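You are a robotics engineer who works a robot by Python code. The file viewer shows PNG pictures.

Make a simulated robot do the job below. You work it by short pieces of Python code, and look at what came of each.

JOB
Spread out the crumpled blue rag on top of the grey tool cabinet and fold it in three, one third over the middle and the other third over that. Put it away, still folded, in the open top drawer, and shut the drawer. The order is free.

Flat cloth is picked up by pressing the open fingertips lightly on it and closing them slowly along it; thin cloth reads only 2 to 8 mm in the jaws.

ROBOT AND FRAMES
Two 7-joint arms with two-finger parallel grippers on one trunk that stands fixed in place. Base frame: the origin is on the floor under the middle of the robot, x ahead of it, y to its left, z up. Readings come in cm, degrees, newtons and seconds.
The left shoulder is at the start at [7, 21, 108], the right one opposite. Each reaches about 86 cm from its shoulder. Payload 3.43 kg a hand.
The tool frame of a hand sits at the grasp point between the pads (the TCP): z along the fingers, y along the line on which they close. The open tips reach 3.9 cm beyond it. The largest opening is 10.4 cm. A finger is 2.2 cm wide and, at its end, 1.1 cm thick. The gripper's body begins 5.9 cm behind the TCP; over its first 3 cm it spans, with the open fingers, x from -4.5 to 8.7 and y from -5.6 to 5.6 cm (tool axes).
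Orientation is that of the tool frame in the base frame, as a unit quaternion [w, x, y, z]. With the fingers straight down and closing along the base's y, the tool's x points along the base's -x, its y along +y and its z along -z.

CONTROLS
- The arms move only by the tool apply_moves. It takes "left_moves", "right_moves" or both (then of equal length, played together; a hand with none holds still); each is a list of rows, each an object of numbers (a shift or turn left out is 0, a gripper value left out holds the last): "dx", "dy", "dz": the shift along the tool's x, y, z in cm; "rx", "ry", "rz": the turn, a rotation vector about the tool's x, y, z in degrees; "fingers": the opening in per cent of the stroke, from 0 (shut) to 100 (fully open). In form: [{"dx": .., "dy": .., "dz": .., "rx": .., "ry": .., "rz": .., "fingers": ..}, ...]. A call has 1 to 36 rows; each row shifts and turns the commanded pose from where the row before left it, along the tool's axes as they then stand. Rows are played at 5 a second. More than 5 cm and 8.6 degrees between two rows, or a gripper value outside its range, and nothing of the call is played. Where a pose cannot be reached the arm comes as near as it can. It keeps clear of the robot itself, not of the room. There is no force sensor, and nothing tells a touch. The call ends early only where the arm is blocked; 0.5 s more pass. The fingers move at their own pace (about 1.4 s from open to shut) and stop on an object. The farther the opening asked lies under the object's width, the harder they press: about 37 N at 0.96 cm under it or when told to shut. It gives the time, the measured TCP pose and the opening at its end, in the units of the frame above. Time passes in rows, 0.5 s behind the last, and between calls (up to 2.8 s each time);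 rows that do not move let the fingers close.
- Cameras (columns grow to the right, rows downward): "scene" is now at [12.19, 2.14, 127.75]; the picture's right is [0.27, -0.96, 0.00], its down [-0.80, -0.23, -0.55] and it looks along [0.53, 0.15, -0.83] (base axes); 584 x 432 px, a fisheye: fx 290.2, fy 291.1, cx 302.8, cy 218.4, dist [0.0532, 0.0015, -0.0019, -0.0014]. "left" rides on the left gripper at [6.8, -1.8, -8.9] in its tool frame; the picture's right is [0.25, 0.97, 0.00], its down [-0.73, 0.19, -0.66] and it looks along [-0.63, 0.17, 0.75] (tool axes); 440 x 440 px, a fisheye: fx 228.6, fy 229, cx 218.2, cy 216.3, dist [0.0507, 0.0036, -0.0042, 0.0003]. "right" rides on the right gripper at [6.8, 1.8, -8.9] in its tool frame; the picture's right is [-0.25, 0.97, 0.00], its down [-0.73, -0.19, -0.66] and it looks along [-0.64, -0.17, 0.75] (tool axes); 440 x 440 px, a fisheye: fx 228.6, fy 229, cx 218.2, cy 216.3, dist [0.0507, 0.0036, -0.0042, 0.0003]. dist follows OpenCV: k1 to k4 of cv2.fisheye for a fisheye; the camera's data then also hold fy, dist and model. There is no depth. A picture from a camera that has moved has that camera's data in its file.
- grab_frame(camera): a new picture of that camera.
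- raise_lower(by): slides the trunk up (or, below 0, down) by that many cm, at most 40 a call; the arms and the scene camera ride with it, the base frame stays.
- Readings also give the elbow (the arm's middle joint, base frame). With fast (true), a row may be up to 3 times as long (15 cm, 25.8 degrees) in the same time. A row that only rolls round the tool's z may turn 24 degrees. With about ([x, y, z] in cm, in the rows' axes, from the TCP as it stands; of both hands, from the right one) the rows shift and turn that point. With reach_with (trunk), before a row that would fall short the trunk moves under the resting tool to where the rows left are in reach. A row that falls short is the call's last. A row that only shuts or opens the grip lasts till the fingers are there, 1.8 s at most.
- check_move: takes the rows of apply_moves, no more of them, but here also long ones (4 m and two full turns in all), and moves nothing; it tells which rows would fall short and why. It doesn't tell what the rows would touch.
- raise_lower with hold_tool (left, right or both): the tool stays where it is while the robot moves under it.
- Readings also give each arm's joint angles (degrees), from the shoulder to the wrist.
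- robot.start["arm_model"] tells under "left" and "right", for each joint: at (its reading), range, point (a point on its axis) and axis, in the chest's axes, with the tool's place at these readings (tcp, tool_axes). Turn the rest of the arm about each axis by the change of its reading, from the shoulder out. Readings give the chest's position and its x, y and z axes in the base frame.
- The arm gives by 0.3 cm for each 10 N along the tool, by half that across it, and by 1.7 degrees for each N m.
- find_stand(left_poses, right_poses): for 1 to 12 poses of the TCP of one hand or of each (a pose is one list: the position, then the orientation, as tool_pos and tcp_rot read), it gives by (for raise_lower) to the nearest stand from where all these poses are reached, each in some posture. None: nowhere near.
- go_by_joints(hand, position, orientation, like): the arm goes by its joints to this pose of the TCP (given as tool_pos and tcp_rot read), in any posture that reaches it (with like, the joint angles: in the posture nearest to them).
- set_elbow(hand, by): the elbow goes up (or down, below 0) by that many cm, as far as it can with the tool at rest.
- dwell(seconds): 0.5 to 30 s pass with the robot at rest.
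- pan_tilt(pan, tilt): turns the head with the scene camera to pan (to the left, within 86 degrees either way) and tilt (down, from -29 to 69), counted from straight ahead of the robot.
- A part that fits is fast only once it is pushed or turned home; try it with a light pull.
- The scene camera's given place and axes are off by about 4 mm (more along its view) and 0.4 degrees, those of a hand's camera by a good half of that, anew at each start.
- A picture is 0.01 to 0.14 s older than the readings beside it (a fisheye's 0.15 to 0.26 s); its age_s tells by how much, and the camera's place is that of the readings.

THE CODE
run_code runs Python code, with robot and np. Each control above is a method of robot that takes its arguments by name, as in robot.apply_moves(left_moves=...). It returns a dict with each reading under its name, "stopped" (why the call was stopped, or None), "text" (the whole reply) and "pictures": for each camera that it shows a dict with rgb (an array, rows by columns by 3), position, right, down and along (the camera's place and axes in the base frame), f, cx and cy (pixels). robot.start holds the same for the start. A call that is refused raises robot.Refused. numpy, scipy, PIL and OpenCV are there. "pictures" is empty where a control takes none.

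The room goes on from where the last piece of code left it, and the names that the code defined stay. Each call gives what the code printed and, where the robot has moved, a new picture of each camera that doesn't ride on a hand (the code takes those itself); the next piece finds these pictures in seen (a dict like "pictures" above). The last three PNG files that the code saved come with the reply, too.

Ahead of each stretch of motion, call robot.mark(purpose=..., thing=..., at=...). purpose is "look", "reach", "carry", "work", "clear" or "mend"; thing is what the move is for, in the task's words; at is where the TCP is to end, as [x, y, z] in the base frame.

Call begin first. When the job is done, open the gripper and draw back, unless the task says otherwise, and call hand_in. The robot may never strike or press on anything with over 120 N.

Request:
begin()

```text
The code runs in /workdir/runs/start0.
t: 0.0
left_tool_pos: [35.76, 36.9, 106.26]
left_tcp_rot: [0.0, 0.001, 1.0, -0.001]
left_finger_gap: 10.39
left_joint angles: [-5.2, 136.5, 21.7, 119.6, -72.5, 45.3, 138.5]
left_elbow: [12.3, 44.6, 134.18]
right_tool_pos: [30.85, 0.18, 107.89]
right_tcp_rot: [0.0, -0.001, 1.0, 0.0]
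right_finger_gap: 10.39
right_joint angles: [140.1, 11.0, -85.8, 119.9, -71.7, 48.3, -150.9]
right_elbow: [29.52, -24.87, 135.43]
trunk travel left (down, up): [-57.5, 36.5]
chest position: [0.3, 0.13, 108.03]
chest axes: [[1.0, 0.0004, -0.0026], [-0.0004, 1.0, -0.0015], [0.0026, 0.0015, 1.0]]
head pan, tilt: [15.9, 56.4]
at 0 s; pictures: scene
```

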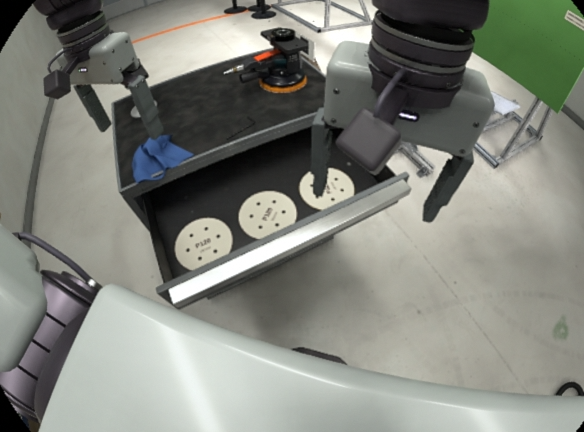

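```python
import numpy as np, cv2
from PIL import Image
print(robot.start.keys())
for k,v in robot.start.items():
    if k not in('pictures',): print(k, v)
P={}
for c in ['scene','left','right']:
    r=robot.grab_frame(camera=c)
    p=r['pictures'][c]; P[c]=p
    print(c,{k:v for k,v in p.items() if k!='rgb'})
    Image.fromarray(p['rgb']).resize((p['rgb'].shape[1]*2,p['rgb'].shape[0]*2),Image.LANCZOS).save(f'{c}0.png')
```

```text
dict_keys(['stopped', 'text', 't', 'left_tool_pos', 'left_tcp_rot', 'left_finger_gap', 'left_joint angles', 'left_elbow', 'right_tool_pos', 'right_tcp_rot', 'right_finger_gap', 'right_joint angles', 'right_elbow', 'trunk travel left (down, up)', 'chest position', 'chest axes', 'head pan, tilt', 'pictures', 'arm_model'])
stopped None
text t: 0.0
left_tool_pos: [35.76, 36.9, 106.26]
left_tcp_rot: [0.0, 0.001, 1.0, -0.001]
left_finger_gap: 10.39
left_joint angles: [-5.2, 136.5, 21.7, 119.6, -72.5, 45.3, 138.5]
left_elbow: [12.3, 44.6, 134.18]
right_tool_pos: [30.85, 0.18, 107.89]
right_tcp_rot: [0.0, -0.001, 1.0, 0.0]
right_finger_gap: 10.39
right_joint angles: [140.1, 11.0, -85.8, 119.9, -71.7, 48.3, -150.9]
right_elbow: [29.52, -24.87, 135.43]
trunk travel left (down, up): [-57.5, 36.5]
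chest position: [0.3, 0.13, 108.03]
chest axes: [[1.0, 0.0004, -0.0026], [-0.0004, 1.0, -0.0015], [0.0026, 0.0015, 1.0]]
head pan, tilt: [15.9, 56.4]
t 0.0
left_tool_pos [35.76, 36.9, 106.26]
left_tcp_rot [0.0, 0.001, 1.0, -0.001]
left_finger_gap 10.39
left_joint angles [-5.2, 136.5, 21.7, 119.6, -72.5, 45.3, 138.5]
left_elbow [12.3, 44.6, 134.18]
right_tool_pos [30.85, 0.18, 107.89]
right_tcp_rot [0.0, -0.001, 1.0, 0.0]
right_finger_gap 10.39
right_joint angles [140.1, 11.0, -85.8, 119.9, -71.7, 48.3, -150.9]
right_elbow [29.52, -24.87, 135.43]
trunk travel left (down, up) [-57.5, 36.5]
chest position [0.3, 0.13, 108.03]
chest axes [[1.0, 0.0004, -0.0026], [-0.0004, 1.0, -0.0015], [0.0026, 0.0015, 1.0]]
head pan, tilt [15.9, 56.4]
arm_model {'left': {'at': [-5.21, 136.54, 21.7, 119.58, -72.54, 45.3, 138.51], 'range': [[-66.0, 170.0], [-23.0, 147.0], [-147.0, 147.0], [2.0, 144.0], [-84.0, 84.0], [-115.0, 115.0], [-172.0, 172.0]], 'point': [[6.72, 13.73, 0.06], [6.72, 20.79, 0.07], [7.4, 28.11, 7.79], [11.87, 44.37, 26.3], [31.14, 33.0, 23.81], [35.2, 36.58, 18.51], [35.22, 36.59, 13.01]], 'axis': [[0.0, -1.0, -0.0015], [0.9961, 0.0001, -0.0883], [-0.0641, -0.6868, -0.724], [0.3119, 0.6754, -0.6683], [-0.5236, -0.4647, -0.714], [-0.6627, 0.7489, -0.0014], [-0.0044, -0.002, 1.0]], 'slides': [False, False, False, False, False, False, False], 'tcp': [35.29, 36.62, -1.44], 'tool_axes': [[-1.0, -0.0004, -0.0044], [-0.0004, 1.0, 0.002], [0.0044, 0.002, -1.0]]}, 'right': {'at': [140.07, 11.0, -85.81, 119.89, -71.68, 48.31, -150.93], 'range': [[-66.0, 170.0], [-23.0, 147.0], [-147.0, 147.0], [2.0, 144.0], [-84.0, 84.0], [-115.0, 115.0], [-172.0, 172.0]], 'point': [[6.72, -14.04, 0.02], [6.72, -21.11, 0.01], [13.41, -23.15, 8.05], [29.22, -24.96, 27.38], [25.26, -2.92, 25.03], [30.22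, -0.15, 20.03], [30.25, -0.13, 14.53]], 'axis': [[0.0, -1.0, -0.0015], [0.7685, 0.0009, -0.6398], [0.6281, -0.1919, 0.7541], [-0.7754, -0.0727, 0.6273], [0.5772, 0.3214, 0.7507], [-0.4869, 0.8734, 0.0004], [0.005, 0.0032, -1.0]], 'slides': [False, False, False, False, False, False, False], 'tcp': [30.32, -0.08, 0.08], 'tool_axes': [[-1.0, -0.0013, -0.005], [-0.0013, 1.0, 0.0032], [0.005, 0.0032, -1.0]]}}
scene {'position': array([ 12.19,   2.14, 127.75]), 'right': array([ 2.737e-01, -9.618e-01,  7.000e-04]), 'down': array([-0.8028, -0.2289, -0.5506]), 'along': array([ 0.5297,  0.1501, -0.8348]), 'f': 290.2, 'cx': 302.8, 'cy': 218.4, 'fy': 291.1, 'dist': array([ 0.0532,  0.0015, -0.0019, -0.0014]), 'model': 'fisheye', 'age_s': 0.257}
left {'position': array([ 29.13,  35.16, 115.22]), 'right': array([-0.2537,  0.9673, -0.0022]), 'down': array([0.7298, 0.1929, 0.6559]), 'along': array([ 0.6348,  0.1648, -0.7548]), 'f': 228.6, 'cx': 218.2, 'cy': 216.3, 'fy': 229.0, 'dist': array([ 0.0507,  0.0036, -0.0042,  0.0003]), 'model': 'fisheye', 'age_s': 0.214}
right {'position': array([ 24.06,   1.96, 116.83]), 'right': array([2.504e-01, 9.681e-01, 2.000e-04]), 'down': array([ 0.7302, -0.1891,  0.6566]), 'along': array([ 0.6358, -0.1643, -0.7543]), 'f': 228.6, 'cx': 218.2, 'cy': 216.3, 'fy': 229.0, 'dist': array([ 0.0507,  0.0036, -0.0042,  0.0003]), 'model': 'fisheye', 'age_s': 0.194}
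at 0 s; pictures: scene0.png, left0.png, right0.png
```

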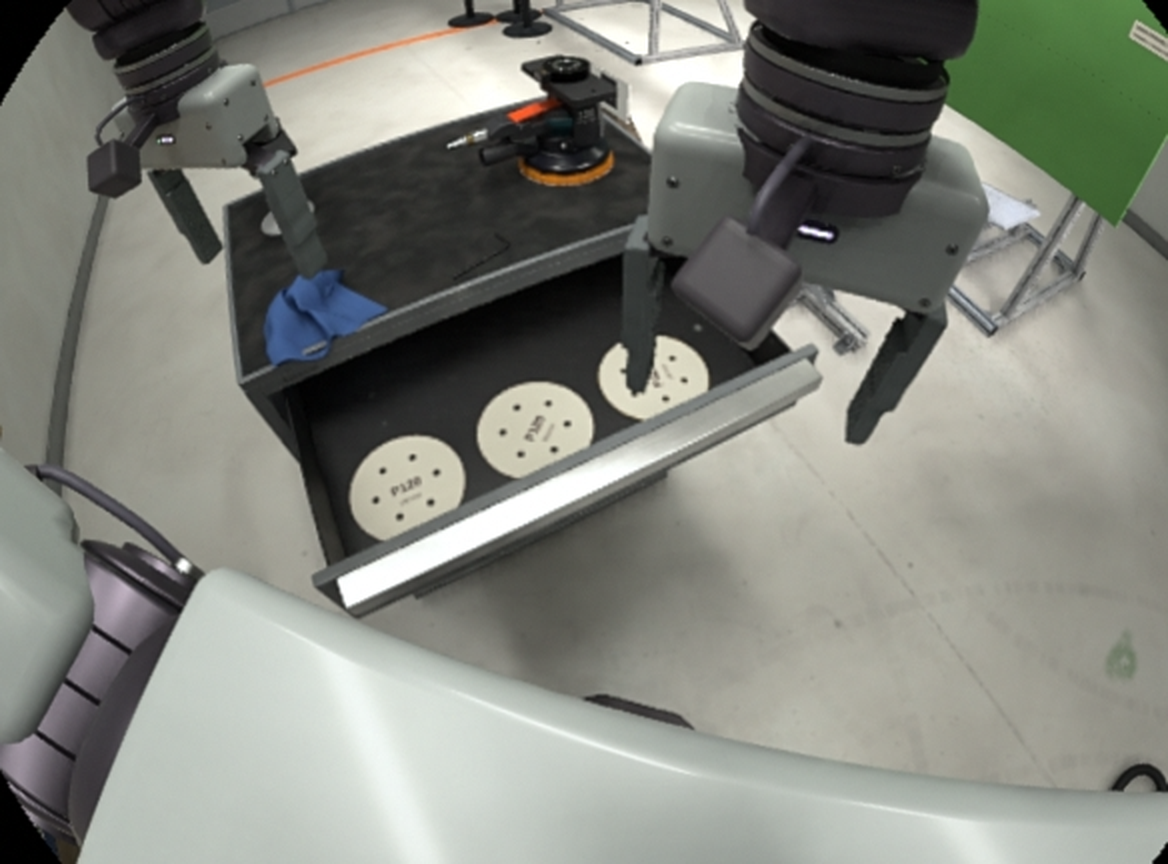

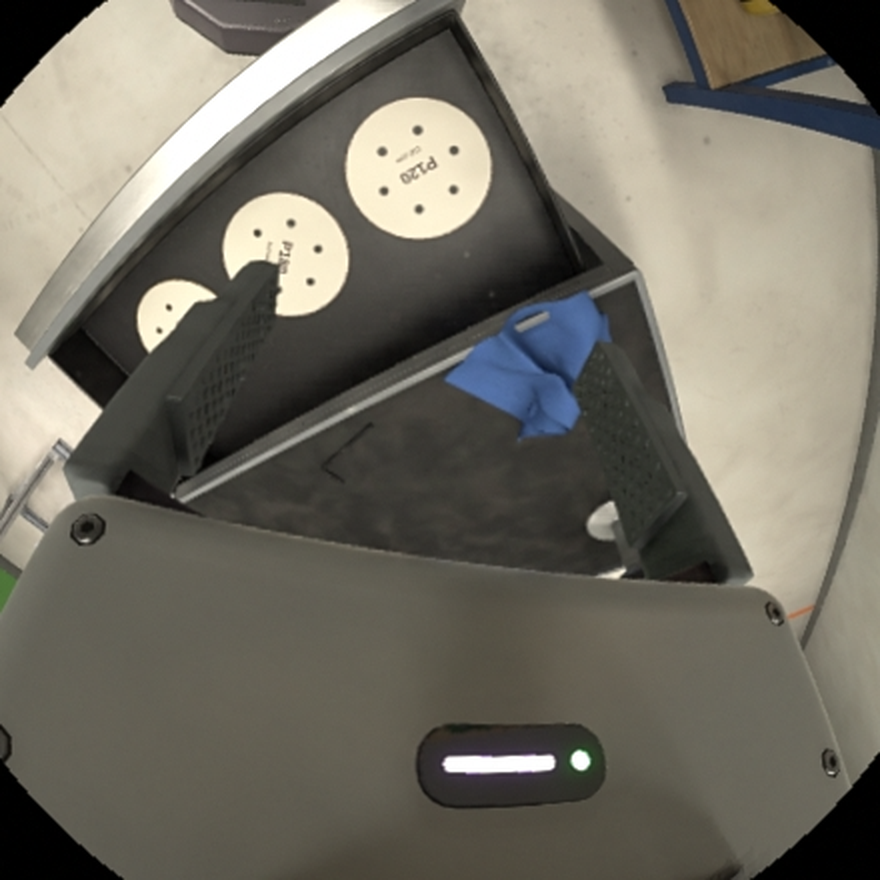

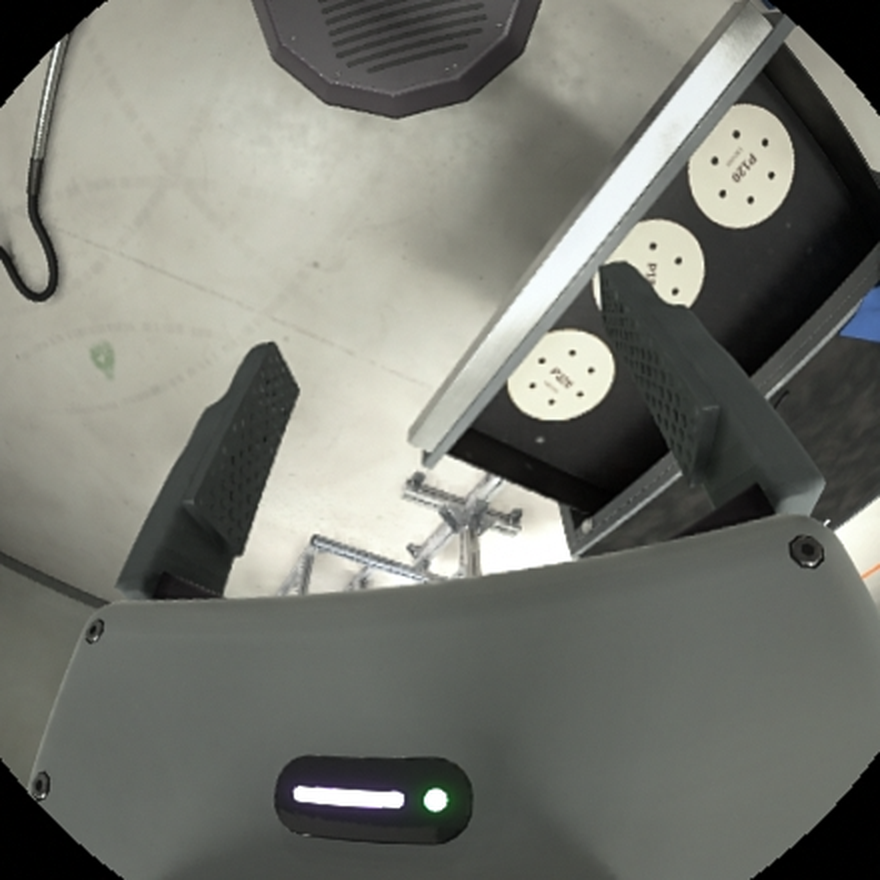

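```python
def ray(p,u,v):
    K=np.array([[p['f'],0,p['cx']],[0,p['fy'],p['cy']],[0,0,1.]])
    x=(u-p['cx'])/p['f']; y=(v-p['cy'])/p['fy']
    td=np.hypot(x,y); k=p['dist']
    th=td
    for _ in range(20):
        f=th*(1+k[0]*th**2+k[1]*th**4+k[2]*th**6+k[3]*th**8)-td
        d=1+3*k[0]*th**2+5*k[1]*th**4+7*k[2]*th**6+9*k[3]*th**8
        th-=f/d
    if td<1e-9: dc=np.array([0,0,1.])
    else: dc=np.array([np.sin(th)*x/td,np.sin(th)*y/td,np.cos(th)])
    d=dc[0]*np.array(p['right'])+dc[1]*np.array(p['down'])+dc[2]*np.array(p['along'])
    return np.array(p['position'],float),d/np.linalg.norm(d)
def proj(p,X):
    X=np.asarray(X,float); D=X-np.array(p['position'])
    x=D@np.array(p['right']); y=D@np.array(p['down']); z=D@np.array(p['along'])
    r=np.hypot(x,y); th=np.arctan2(r,z); k=p['dist']
    td=th*(1+k[0]*th**2+k[1]*th**4+k[2]*th**6+k[3]*th**8)
    s=td/np.maximum(r,1e-9)
    return np.stack([p['cx']+p['f']*x*s,p['cy']+p['fy']*y*s],-1)
def tri(obs):
    A=np.zeros((3,3));b=np.zeros(3);R=[]
    for p,u,v in obs:
        o,d=ray(p,u,v);M=np.eye(3)-np.outer(d,d);A+=M;b+=M@o;R.append((o,M))
    X=np.linalg.solve(A,b)
    return X.round(2),[round(float(np.linalg.norm(M@(X-o))),2) for o,M in R]
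def onz(p,u,v,z):
    o,d=ray(p,u,v);return o+d*(z-o[2])/d[2]
def h(u,v,s=2): return ((u+.5)/s-.5,(v+.5)/s-.5)
S,L,R=P['scene'],P['left'],P['right']
def T(**k): 
    return tri([({'s':S,'l':L,'r':R}[n],*h(*uv)) for n,uv in k.items()])
print('cab FL corner',T(s=(241,381),l=(638,272)))
print('disc1',T(s=(407,488),l=(418,169),r=(742,166)))
print('disc2',T(s=(535,429),l=(286,254),r=(650,268)))
print('disc3',T(s=(654,378),r=(561,376)))
print('rag right corner',T(s=(388,311),l=(446,379),r=(840,335)))
print('allen elbow',T(s=(510,243),l=(322,466)))
print('allen tip',T(s=(453,278),l=(373,424)))
print('drawer front right',T(s=(814,347),r=(427,467),l=(32,367)))
print('drawer front left',T(s=(313,579),l=(462,8),r=(790,24)))
def crop(p,box,s,name):
    im=Image.fromarray(p['rgb']).crop(box); im=im.resize((im.width*s,im.height*s),Image.BICUBIC); im.save(name)
crop(S,(100,80,260,220),6,'a.png')
crop(L,(200,110,360,300),5,'b.png')
crop(S,(200,10,360,160),6,'c.png')
```

```text
cab FL corner (array([37.12, 53.6 , 81.49]), [0.37, 0.37])
disc1 (array([36.66, 34.92, 66.39]), [0.48, 0.14, 0.47])
disc2 (array([48.78, 22.52, 66.28]), [1.02, 0.26, 1.1])
disc3 (array([51.1 ,  7.78, 79.91]), [0.13, 0.13])
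rag right corner (array([52.74, 41.94, 79.61]), [0.5, 0.35, 0.17])
allen elbow (array([68.23, 31.55, 79.49]), [0.68, 0.68])
allen tip (array([60.34, 36.26, 79.37]), [0.45, 0.45])
drawer front right (array([65.04, -9.88, 75.37]), [0.5, 0.55, 0.05])
drawer front left (array([21.04, 35.22, 75.23]), [0.19, 0.72, 0.58])
at 0 s; pictures: a.png, b.png, c.png
```

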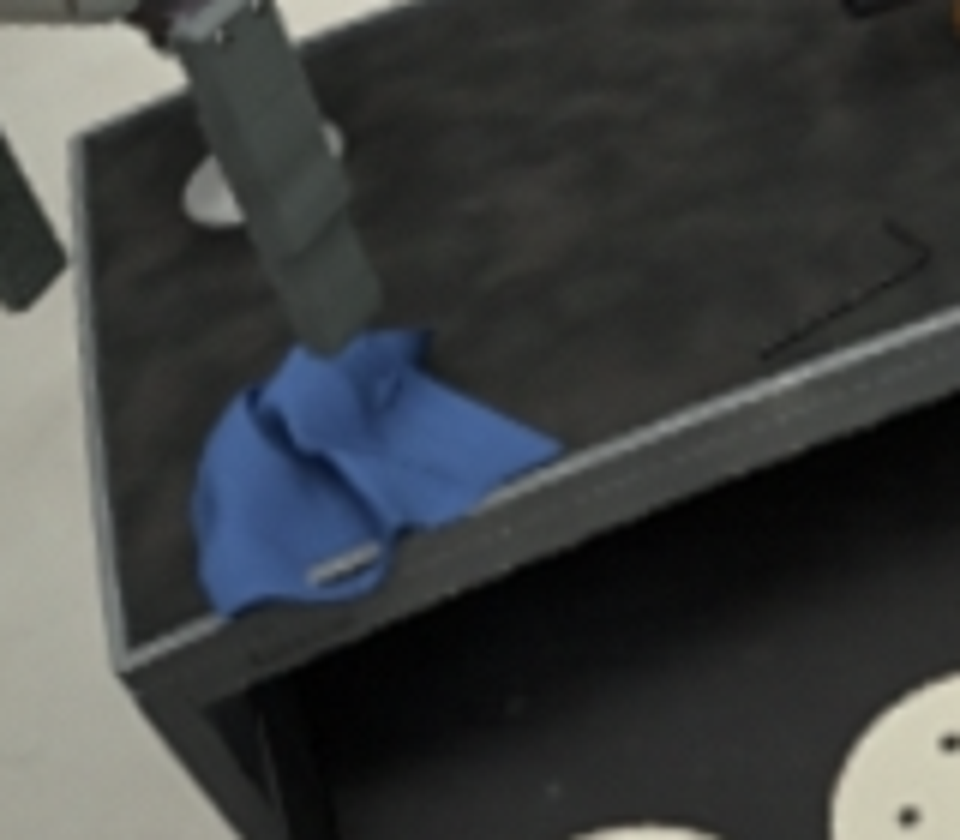

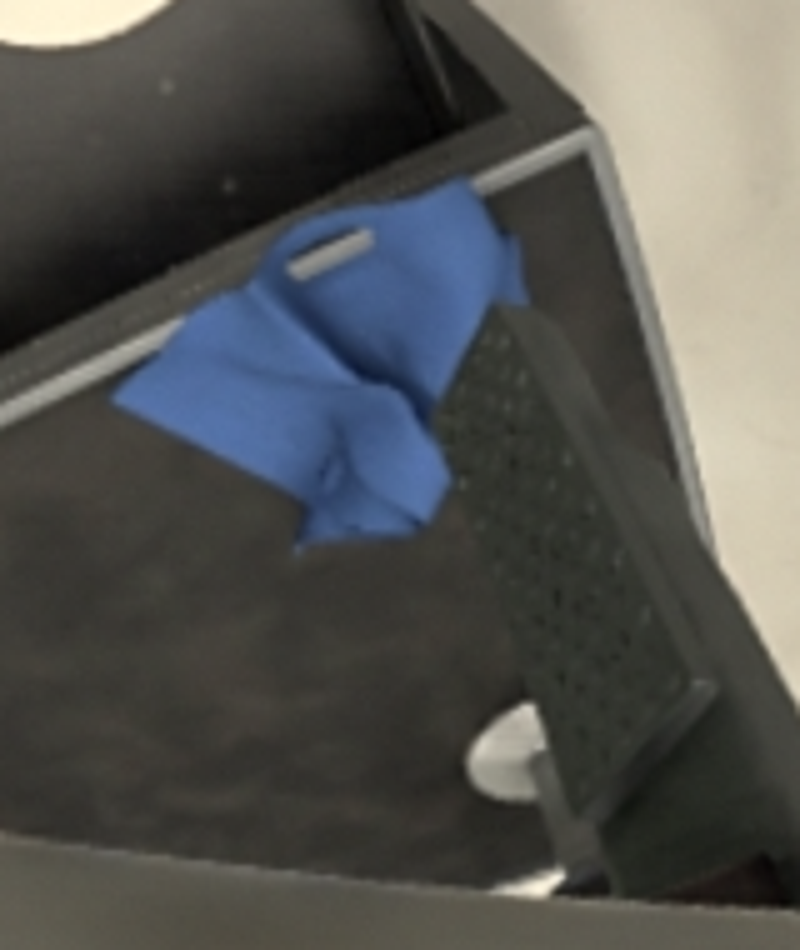

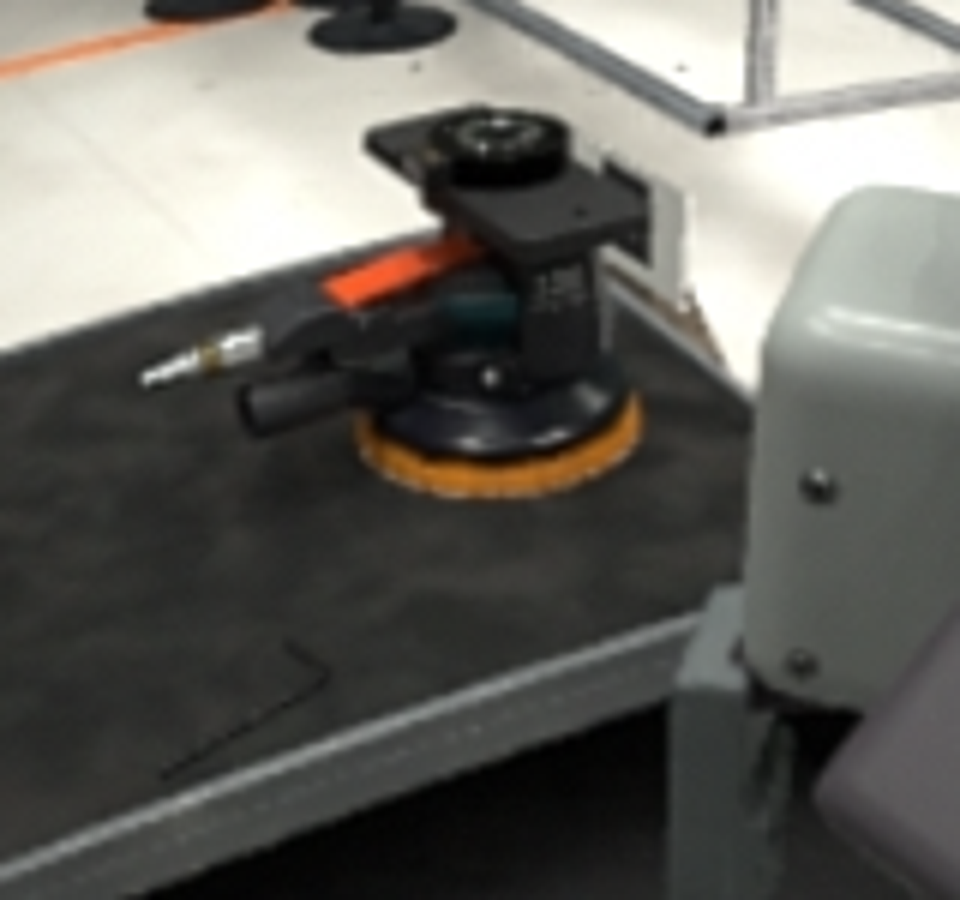

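```python
def ortho(p,z,x0=20,x1=125,y0=-20,y1=100,s=8,grid=10):
    # image up = +x, left = +y
    xs=np.arange(x1,x0,-1/s); ys=np.arange(y1,y0,-1/s)
    X,Y=np.meshgrid(xs,ys,indexing='ij')
    uv=proj(p,np.stack([X,Y,np.full_like(X,z)],-1)).astype(np.float32)
    im=cv2.remap(p['rgb'],uv[...,0],uv[...,1],cv2.INTER_CUBIC)
    im=(255*(im/255.)**0.7).astype(np.uint8).copy()
    if grid:
        for x in range(int(np.ceil(x0/grid)*grid),int(x1),grid):
            r=int((x1-x)*s); cv2.line(im,(0,r),(im.shape[1],r),(255,255,0),1); cv2.putText(im,f'x{x}',(2,r-2),0,0.45,(255,0,0),1)
        for y in range(int(np.ceil(y0/grid)*grid),int(y1),grid):
            c=int((y1-y)*s); cv2.line(im,(c,0),(c,im.shape[0]),(255,255,0),1); cv2.putText(im,f'y{y}',(c+2,12),0,0.45,(255,0,0),1)
    return im
Image.fromarray(ortho(S,79.5)).save('a.png')
Image.fromarray(ortho(L,79.5)).save('b.png')
Image.fromarray(ortho(R,79.5)).save('c.png')
```

```text
at 0 s; pictures: a.png, b.png, c.png
```

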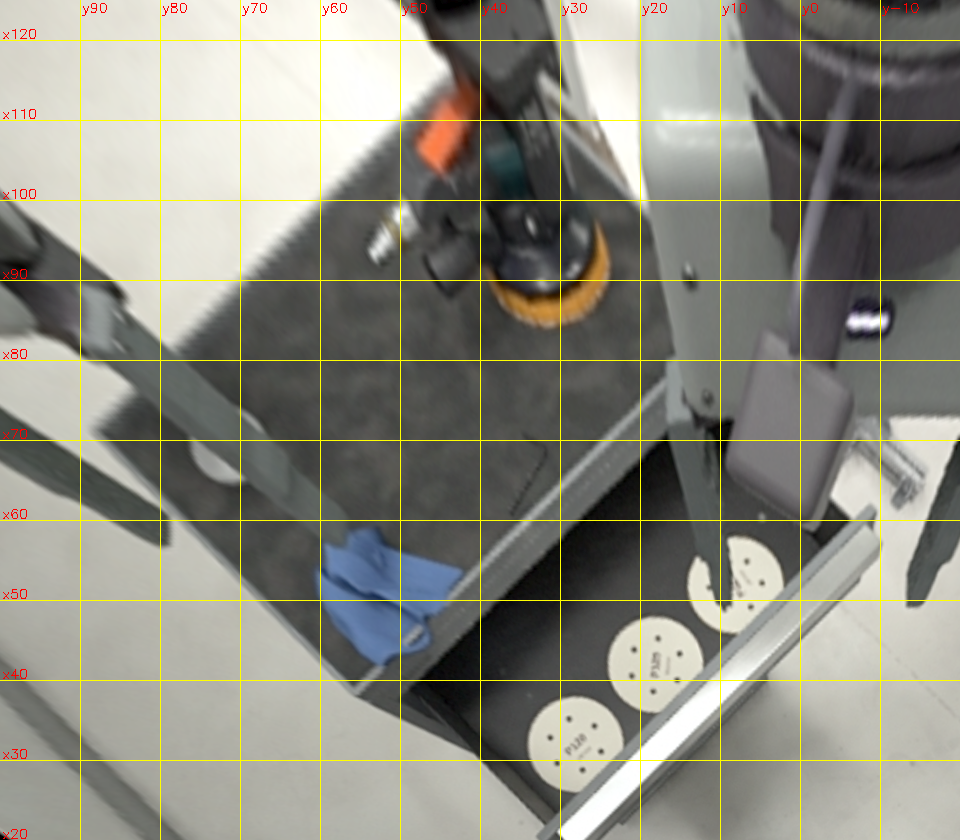

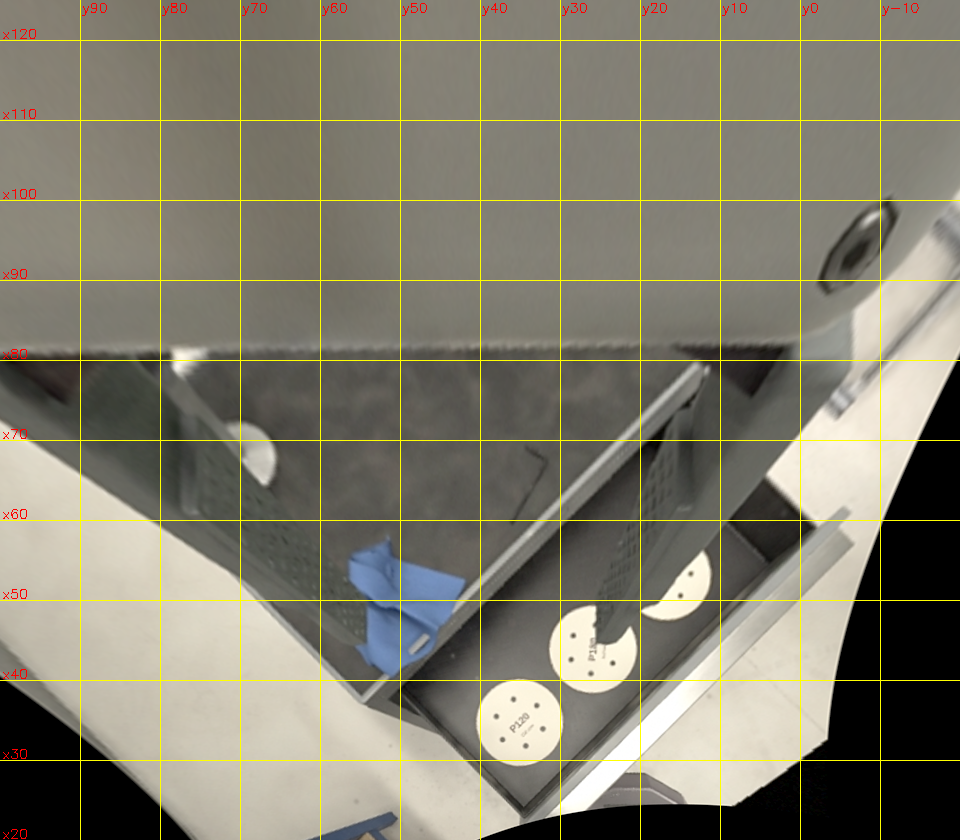

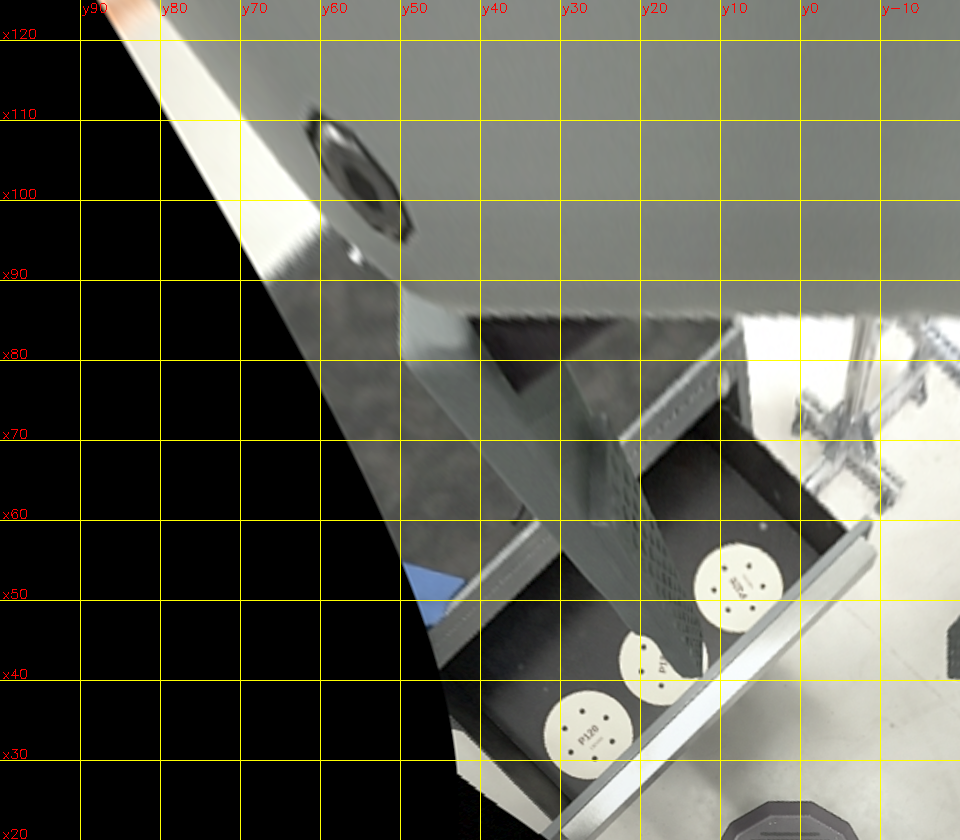

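```python
# rim top outer line from left camera & scene
for z in (80.5,81,81.5):
    print(z)
    for p,pts in ((S,[(241,381),(420,303),(630,228),(225,208),(430,128)]),(L,[(638,272),(350,409),(180,497),(681,425)])):
        print([onz(p,*h(*q),z)[:2].round(1).tolist() for q in pts])
def enh(im,g=0.8,lo=10,hi=200):
    return (255*np.clip((im.astype(float)-lo)/(hi-lo),0,1)**g).astype(np.uint8)
def crop(p,box,s,name,e=True,**k):
    a=p['rgb']; a=enh(a,**k) if e else a
    im=Image.fromarray(a).crop(box); im=im.resize((im.width*s,im.height*s),Image.LANCZOS); im.save(name)
crop(S,(122,122,202,192),12,'a.png',hi=170,g=1)
crop(L,(215,138,315,228),10,'b.png',hi=200,g=1)
```

```text
80.5
[[38.0, 54.5], [54.7, 37.7], [75.3, 16.7], [69.2, 85.8], [97.2, 59.1]]
[[37.0, 54.4], [57.5, 33.8], [77.3, 13.5], [50.5, 67.8]]
81
[[37.7, 53.9], [54.2, 37.3], [74.7, 16.6], [68.6, 84.9], [96.3, 58.5]]
[[36.9, 54.1], [57.1, 33.8], [76.6, 13.8], [50.2, 67.4]]
81.5
[[37.4, 53.4], [53.8, 36.9], [74.0, 16.4], [68.0, 84.0], [95.4, 57.9]]
[[36.8, 53.8], [56.7, 33.8], [75.9, 14.1], [49.9, 66.9]]
at 0 s; pictures: a.png, b.png
```

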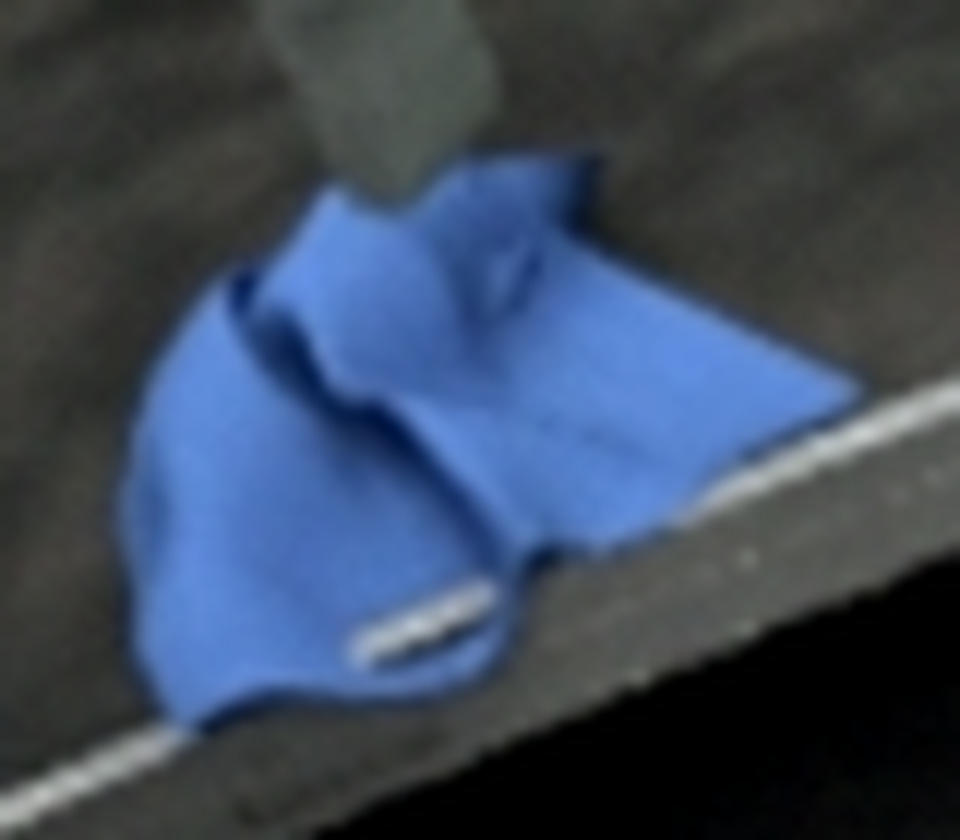

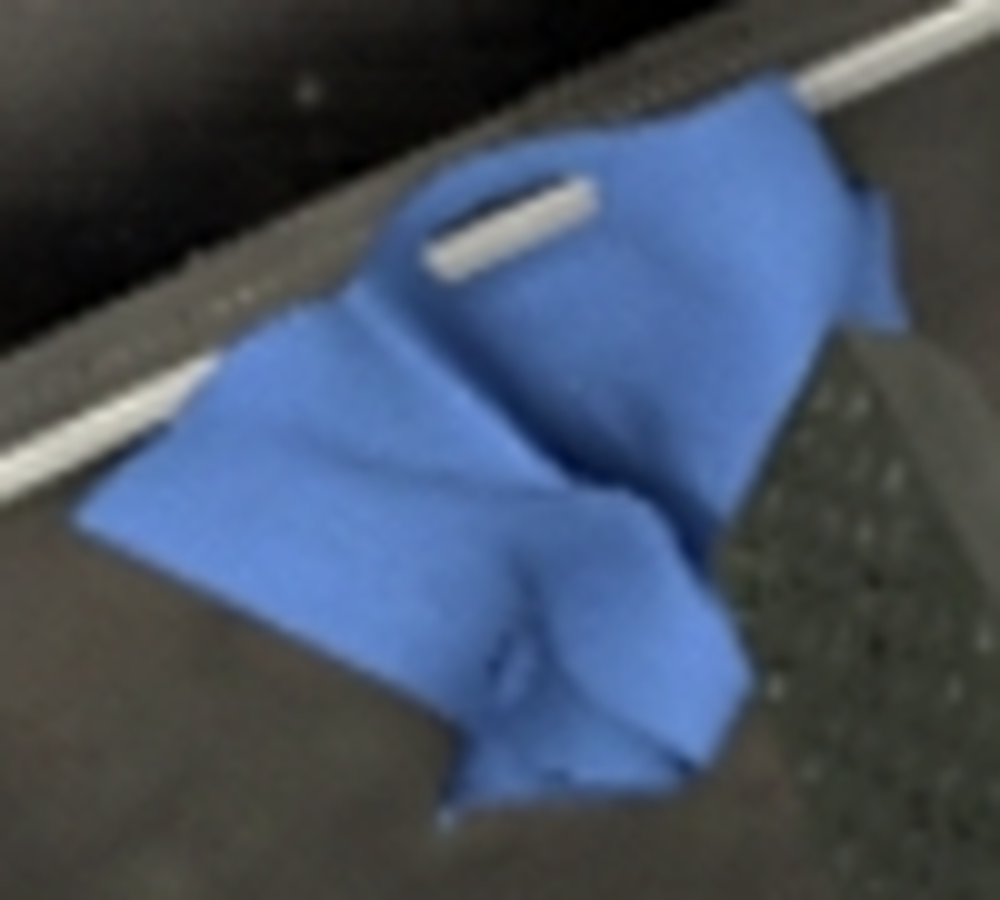

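```python
from scipy.spatial.transform import Rotation as Rot, Slerp
from scipy.optimize import least_squares
O=np.array([37.2,53.8,0]); U=np.array([0.698,-0.716,0]); U/=np.linalg.norm(U); V=np.array([-U[1],U[0],0]); Z=np.array([0,0,1.])
def W(u,v,z): return O+u*U+v*V+z*Z
def C(X): X=np.asarray(X,float)-O; return np.array([X@U,X@V,X[2]])
AM=robot.start['arm_model']
def fk(side,q,chest=np.array([0.3,0.13,108.03]),full=False):
    m=AM[side]; Rm=np.eye(3); t=np.zeros(3); pts=[]
    for i in range(7):
        a=np.array(m['axis'][i]);a=a/np.linalg.norm(a); p=np.array(m['point'][i])
        pts.append(Rm@p+t+chest)
        r=Rot.from_rotvec(a*np.radians(q[i]-m['at'][i])).as_matrix()
        t=t+Rm@(p-r@p); Rm=Rm@r
    pos=Rm@np.array(m['tcp'])+t+chest; Rt=Rm@np.array(m['tool_axes']).T
    return (pos,Rt,pts) if full else (pos,Rt)
def ik(side,pos,Rt,q0=None,cz=108.03):
    m=AM[side]; lo,hi=np.array(m['range']).T; q0=np.array(m['at'] if q0 is None else q0,float)
    ch=np.array([0.3,0.13,cz])
    def f(q):
        p,r=fk(side,q,ch); return np.r_[p-pos,20*Rot.from_matrix(r@Rt.T).as_rotvec(),0.002*(q-q0)]
    s=least_squares(f,np.clip(q0,lo+2.1,hi-2.1),bounds=(lo+2,hi-2),max_nfev=80)
    return s.x,np.linalg.norm(s.fun[:6])
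def ori(yaw,tilt=0,tdir=None):
    # yaw: heading (deg, base) in which the camera looks (-tool x); tilt: fingertips lean toward heading tdir
    R0=np.array([[-1,0,0],[0,1,0],[0,0,-1.]]).T
    Rm=Rot.from_euler('z',yaw,degrees=True).as_matrix()@R0
    tdir=yaw if tdir is None else tdir
    ax=np.array([np.sin(np.radians(tdir)),-np.cos(np.radians(tdir)),0])
    return Rot.from_rotvec(ax*np.radians(tilt)).as_matrix()@Rm
def quat(Rm): q=Rot.from_matrix(Rm).as_quat(); return [q[3],q[0],q[1],q[2]]
def unq(q): return Rot.from_quat([q[1],q[2],q[3],q[0]]).as_matrix()
YV=np.degrees(np.arctan2(V[1],V[0])); print('YV',YV, ori(0,30)[:,2])
print('rag corner',C([52.7,41.9,79.6]),'allen',C([68.2,31.5,79.5]),C([60.3,36.3,79.4]),C([69.2,34.3,79.5]),'white',C([68,69,79.5]))
print('discs',C([36.66,34.92,66.4]),C([48.8,22.5,66.3]),'front',C([65,-9.9,75.3]),C([21,35.2,75.3]))
for tilt in (0,25):
  print('tilt',tilt)
  for v in (32,26,20,14,8):
    row=[]
    for u in (4,12,20,28,36):
        q,e=ik('left',W(u,v,83.4),ori(YV,tilt),cz=108)
        row.append(f'{e:4.1f}/{q[6]:4.0f}')
    print(v,row)
print(np.round(ik('left',W(15,10,83.4),ori(YV,0))[0]))
```

```text
YV 44.27067303512749 [ 0.5        0.        -0.8660254]
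rag corner [19.3407539   2.79199545 79.6       ] allen [37.60743261  6.63106419 79.5       ] [28.65580598  4.32490275 79.4       ] [36.30054113  9.30165114 79.5       ] white [10.61594314 32.66468661 79.5       ]
discs [ 13.14207998 -13.56582964  66.4       ] [ 30.50973576 -13.54274803  66.3       ] front [ 65.01815143 -24.55951923  75.3       ] [  2.01014071 -24.58372092  75.3       ]
tilt 0
32 ['10.7/ 170', '11.7/ 170', '13.4/ 170', '15.7/ 170', '18.9/ 170']
26 [' 6.4/ 170', ' 7.5/ 170', ' 9.3/ 170', '11.9/ 170', '15.3/ 170']
20 [' 2.3/ 170', ' 3.5/ 170', ' 5.5/ 170', ' 8.4/ 170', '12.1/ 170']
14 [' 0.0/ 147', ' 0.0/ 165', ' 2.2/ 170', ' 5.4/ 170', ' 9.4/ 170']
8 [' 0.0/ 151', ' 0.0/ 160', ' 0.0/ 165', ' 2.9/ 170', ' 7.4/ 170']
tilt 25
32 [' 5.9/ 168', ' 7.2/ 170', ' 9.3/ 170', '12.0/ 170', '15.6/ 170']
26 [' 1.4/ 170', ' 2.9/ 170', ' 5.1/ 170', ' 8.2/ 170', '12.1/ 170']
20 [' 0.0/ 151', ' 0.0/ 159', ' 1.6/ 170', ' 5.0/ 170', ' 9.2/ 170']
14 [' 0.0/ 155', ' 0.0/ 165', ' 0.0/ 170', ' 2.9/ 170', ' 7.1/ 170']
8 [' 0.0/ 161', ' 0.0/ 170', ' 0.9/ 170', ' 3.1/ 170', ' 6.3/ 170']
[-62. 138.  22.  66. -52.  37. 159.]
at 0 s; pictures: none, as the robot has not moved
```

```python
def pose(p,Rm): return [float(a) for a in p]+[float(a) for a in quat(Rm)]
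r=robot.find_stand(left_poses=[pose(W(15,10,83.4),ori(YV))]); print(r['text'])
def fs(side,poses):
    try:
        r=robot.find_stand(**{side+'_poses':poses}); return r.get('by',r['text'])
    except robot.Refused as e: return 'R'+str(e)[:60]
for tilt in (0,20,40):
  print('tilt',tilt)
  for v in (32,26,20,14,8):
    print(v,[fs('left',[pose(W(u,v,83),ori(YV-10,tilt))]) for u in (4,12,20,28,36)])
```

```text
by: 0.0
tilt 0
32 [None, None, None, None, None]
26 [None, None, None, None, None]
20 [None, None, None, None, None]
14 [0.0, 0.0, 0.0, None, None]
8 [0.0, 0.0, 0.0, 0.0, None]
tilt 20
32 [None, None, None, None, None]
26 [None, None, None, None, None]
20 [0.0, 0.0, 0.0, None, None]
14 [0.0, 0.0, 0.0, 0.0, 0.0]
8 [0.0, 0.0, 0.0, 0.0, 0.0]
tilt 40
32 [None, None, None, None, None]
26 [-10.0, -10.0, -10.0, None, None]
20 [0.0, -10.0, -10.0, -10.0, -10.0]
14 [0.0, 0.0, 0.0, 0.0, -10.0]
8 [0.0, 0.0, 0.0, 0.0, 0.0]
at 0 s; pictures: scene
```

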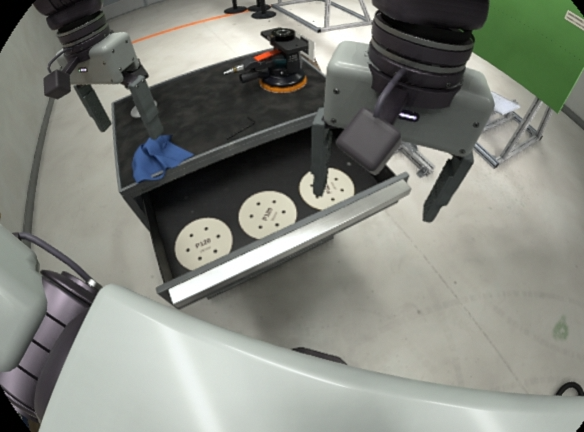

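```python
for tilt in (30,50,70):
  print('tilt',tilt)
  for v in (12,8,4,0,-5):
    print(v,[fs('right',[pose(W(u,v,83),ori(50,tilt))]) for u in (4,12,20,28,36,44)])
st={'left':None,'right':None}; last=robot.start
CMD={s:(np.array(robot.start[s+'_tool_pos'],float),unq(robot.start[s+'_tcp_rot'])) for s in ('left','right')}
def rows_from(p0,R0,poses):
    rows=[]
    for p,Rm,f in poses:
        d=R0.T@(p-p0); rv=np.degrees(Rot.from_matrix(R0.T@Rm).as_rotvec())
        row=dict(dx=float(d[0]),dy=float(d[1]),dz=float(d[2]),rx=float(rv[0]),ry=float(rv[1]),rz=float(rv[2]))
        if f is not None: row['fingers']=float(f)
        rows.append(row); p0,R0=p,Rm
    return rows
def chk(side,wps):
    rows=rows_from(*CMD[side],[(np.array(w[0],float),w[1],None) for w in wps])
    try: return robot.check_move(**{side+'_moves':rows})['text']
    except robot.Refused as e: return 'REF '+str(e)
for yaw in (0,20,45):
    print(yaw,chk('left',[(W(15,6,95),ori(yaw)),(W(18,4,83.4),ori(yaw))]))
```

```text
tilt 30
12 [None, None, None, None, None, None]
8 [None, None, None, None, None, None]
4 [None, None, None, None, None, None]
0 [None, None, None, None, None, None]
-5 [None, None, None, None, 0.0, 0.0]
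tilt 50
12 [None, None, None, None, None, None]
8 [None, None, None, None, None, None]
4 [None, None, None, None, None, None]
0 [None, None, None, -10.0, -10.0, -10.0]
-5 [None, None, None, -10.0, -10.0, -10.0]
tilt 70
12 [None, None, None, None, None, None]
8 [None, None, None, None, None, None]
4 [None, None, None, -10.0, -10.0, -10.0]
0 [None, None, -10.0, -20.0, -20.0, -20.0]
-5 [None, None, -10.0, -10.0, -10.0, -10.0]
0 every row is in reach
20 every row is in reach
45 every row is in reach
at 0 s; pictures: scene
```

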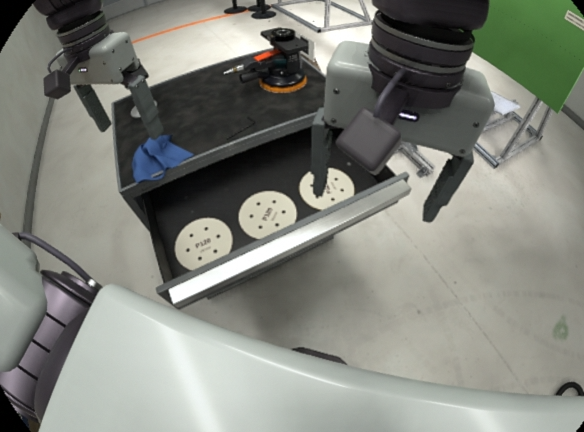

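```python
FING={'left':100.,'right':100.}
def plan(side,wps,speed=15,rspeed=35,ease=True,blend=0.0,nmin=1):
    # wps: (pos,R,fingers or None). returns list of (pos,R,f) per row
    p0,R0=CMD[side]; ps=[p0]+[np.array(w[0],float) for w in wps]; Rs=[R0]+[w[1] for w in wps]
    fs_=[FING[side]]
    for w in wps: fs_.append(fs_[-1] if len(w)<3 or w[2] is None else w[2])
    ts=[0]
    for i in range(1,len(ps)):
        a=np.degrees(Rot.from_matrix(Rs[i-1].T@Rs[i]).magnitude())
        ts.append(ts[-1]+max(np.linalg.norm(ps[i]-ps[i-1])/speed,a/rspeed,1e-3))
    ts=np.array(ts); ps=np.array(ps); sl=Slerp(ts,Rot.from_matrix(Rs)); Tt=ts[-1]
    ta=min(0.4,Tt) if ease else 0
    n=max(nmin,int(np.ceil((Tt+ta)/0.2)))
    tt=np.arange(1,n+1)/n*(Tt+ta)
    def s(t):
        if ta==0: return t
        if t<ta: return t*t/(2*ta)
        if t>Tt: return Tt-(Tt+ta-t)**2/(2*ta)
        return t-ta/2
    def at(x): return np.array([np.interp(x,ts,ps[:,k]) for k in range(3)])
    out=[]
    for t in tt:
        x=min(max(s(t),0),Tt); b=min(blend/speed,x,Tt-x)
        p=np.mean([at(x+d) for d in np.linspace(-b,b,9)],0)
        out.append((p,sl(x).as_matrix(),float(np.interp(x,ts,fs_))))
    return out
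def status(r,side):
    p=np.array(r[side+'_tool_pos']); Rm=unq(r[side+'_tcp_rot'])
    print(f"t={r['t']} {side} pos {p} cab {C(p).round(2)} err {(p-CMD[side][0]).round(2)} aerr {np.degrees(Rot.from_matrix(Rm@CMD[side][1].T).magnitude()):.1f} gap {r[side+'_finger_gap']} q {r[side+'_joint angles']} chest z {r['chest position'][2]} stopped {r['stopped']}")
def play(side,poses,check=True,**kw):
    global last
    for i in range(0,len(poses),36):
        ch=poses[i:i+36]; rows=rows_from(*CMD[side],ch)
        if check:
            t=robot.check_move(**{side+'_moves':rows})['text']
            if 'every row is in reach' not in t: print('NOT PLAYED:',t); return None
        r=robot.apply_moves(**{side+'_moves':rows},**kw); last=r
        CMD[side]=(ch[-1][0].copy(),ch[-1][1].copy())
        if ch[-1][2] is not None: FING[side]=ch[-1][2]
        status(r,side)
        if r['stopped']:
            print(r['text']); CMD[side]=(np.array(r[side+'_tool_pos'],float),unq(r[side+'_tcp_rot'])); return None
    return r
def go(side,wps,**k): return play(side,plan(side,wps,**k))
def mark(purpose,thing,at): robot.mark(purpose=purpose,thing=thing,at=[round(float(a),1) for a in at])
def grab(c): return robot.grab_frame(camera=c)['pictures'][c]
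def big(p,name,s=2,**k): Image.fromarray(enh(p['rgb'],**k) if k else p['rgb']).resize((p['rgb'].shape[1]*s,p['rgb'].shape[0]*s),Image.LANCZOS).save(name)
def orthoC(p,z,u0=-3,u1=42,v0=-6,v1=38,s=20,grid=5,g=0.8,hi=210):
    us=np.arange(u0,u1,1/s); vs=np.arange(v1,v0,-1/s)
    Vv,Uu=np.meshgrid(vs,us,indexing='ij')
    X=O+Uu[...,None]*U+Vv[...,None]*V+z*Z
    uv=proj(p,X).astype(np.float32)
    im=enh(cv2.remap(p['rgb'],uv[...,0],uv[...,1],cv2.INTER_CUBIC),g=g,hi=hi).copy()
    ov=im.copy()
    for v in range(int(np.ceil(v0/grid)*grid),int(v1)+1,grid):
        r=int(round((v1-v)*s)); cv2.line(ov,(0,r),(im.shape[1],r),(255,255,0),1); cv2.putText(im,f'v{v}',(2,r-2),0,0.45,(255,60,60),1);cv2.putText(ov,f'v{v}',(2,r-2),0,0.45,(255,60,60),1)
    for u in range(int(np.ceil(u0/grid)*grid),int(u1)+1,grid):
        c=int(round((u-u0)*s)); cv2.line(ov,(c,0),(c,im.shape[0]),(255,255,0),1); cv2.putText(im,f'u{u}',(c+2,12),0,0.45,(255,60,60),1);cv2.putText(ov,f'u{u}',(c+2,12),0,0.45,(255,60,60),1)
    return Image.fromarray(cv2.addWeighted(im,0.7,ov,0.3,0))
tgt=W(13,4,95)
mark('reach','blue rag',tgt)
go('left',[(tgt,ori(35))],speed=18)
L1=grab('left'); S1=grab('scene')
big(L1,'a.png'); orthoC(L1,80).save('b.png'); orthoC(S1,80).save('c.png')
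```

```text
t=2.1 left pos [49.02 47.54 95.09] cab [12.73  4.09 95.09] err [-0.12  0.26  0.09] aerr 0.5 gap 10.39 q [-37.3, 135.4, 20.0, 85.4, -65.5, 36.2, 151.8] chest z 108.12 stopped None
at 2 s; pictures: scene, a.png, b.png, c.png
```

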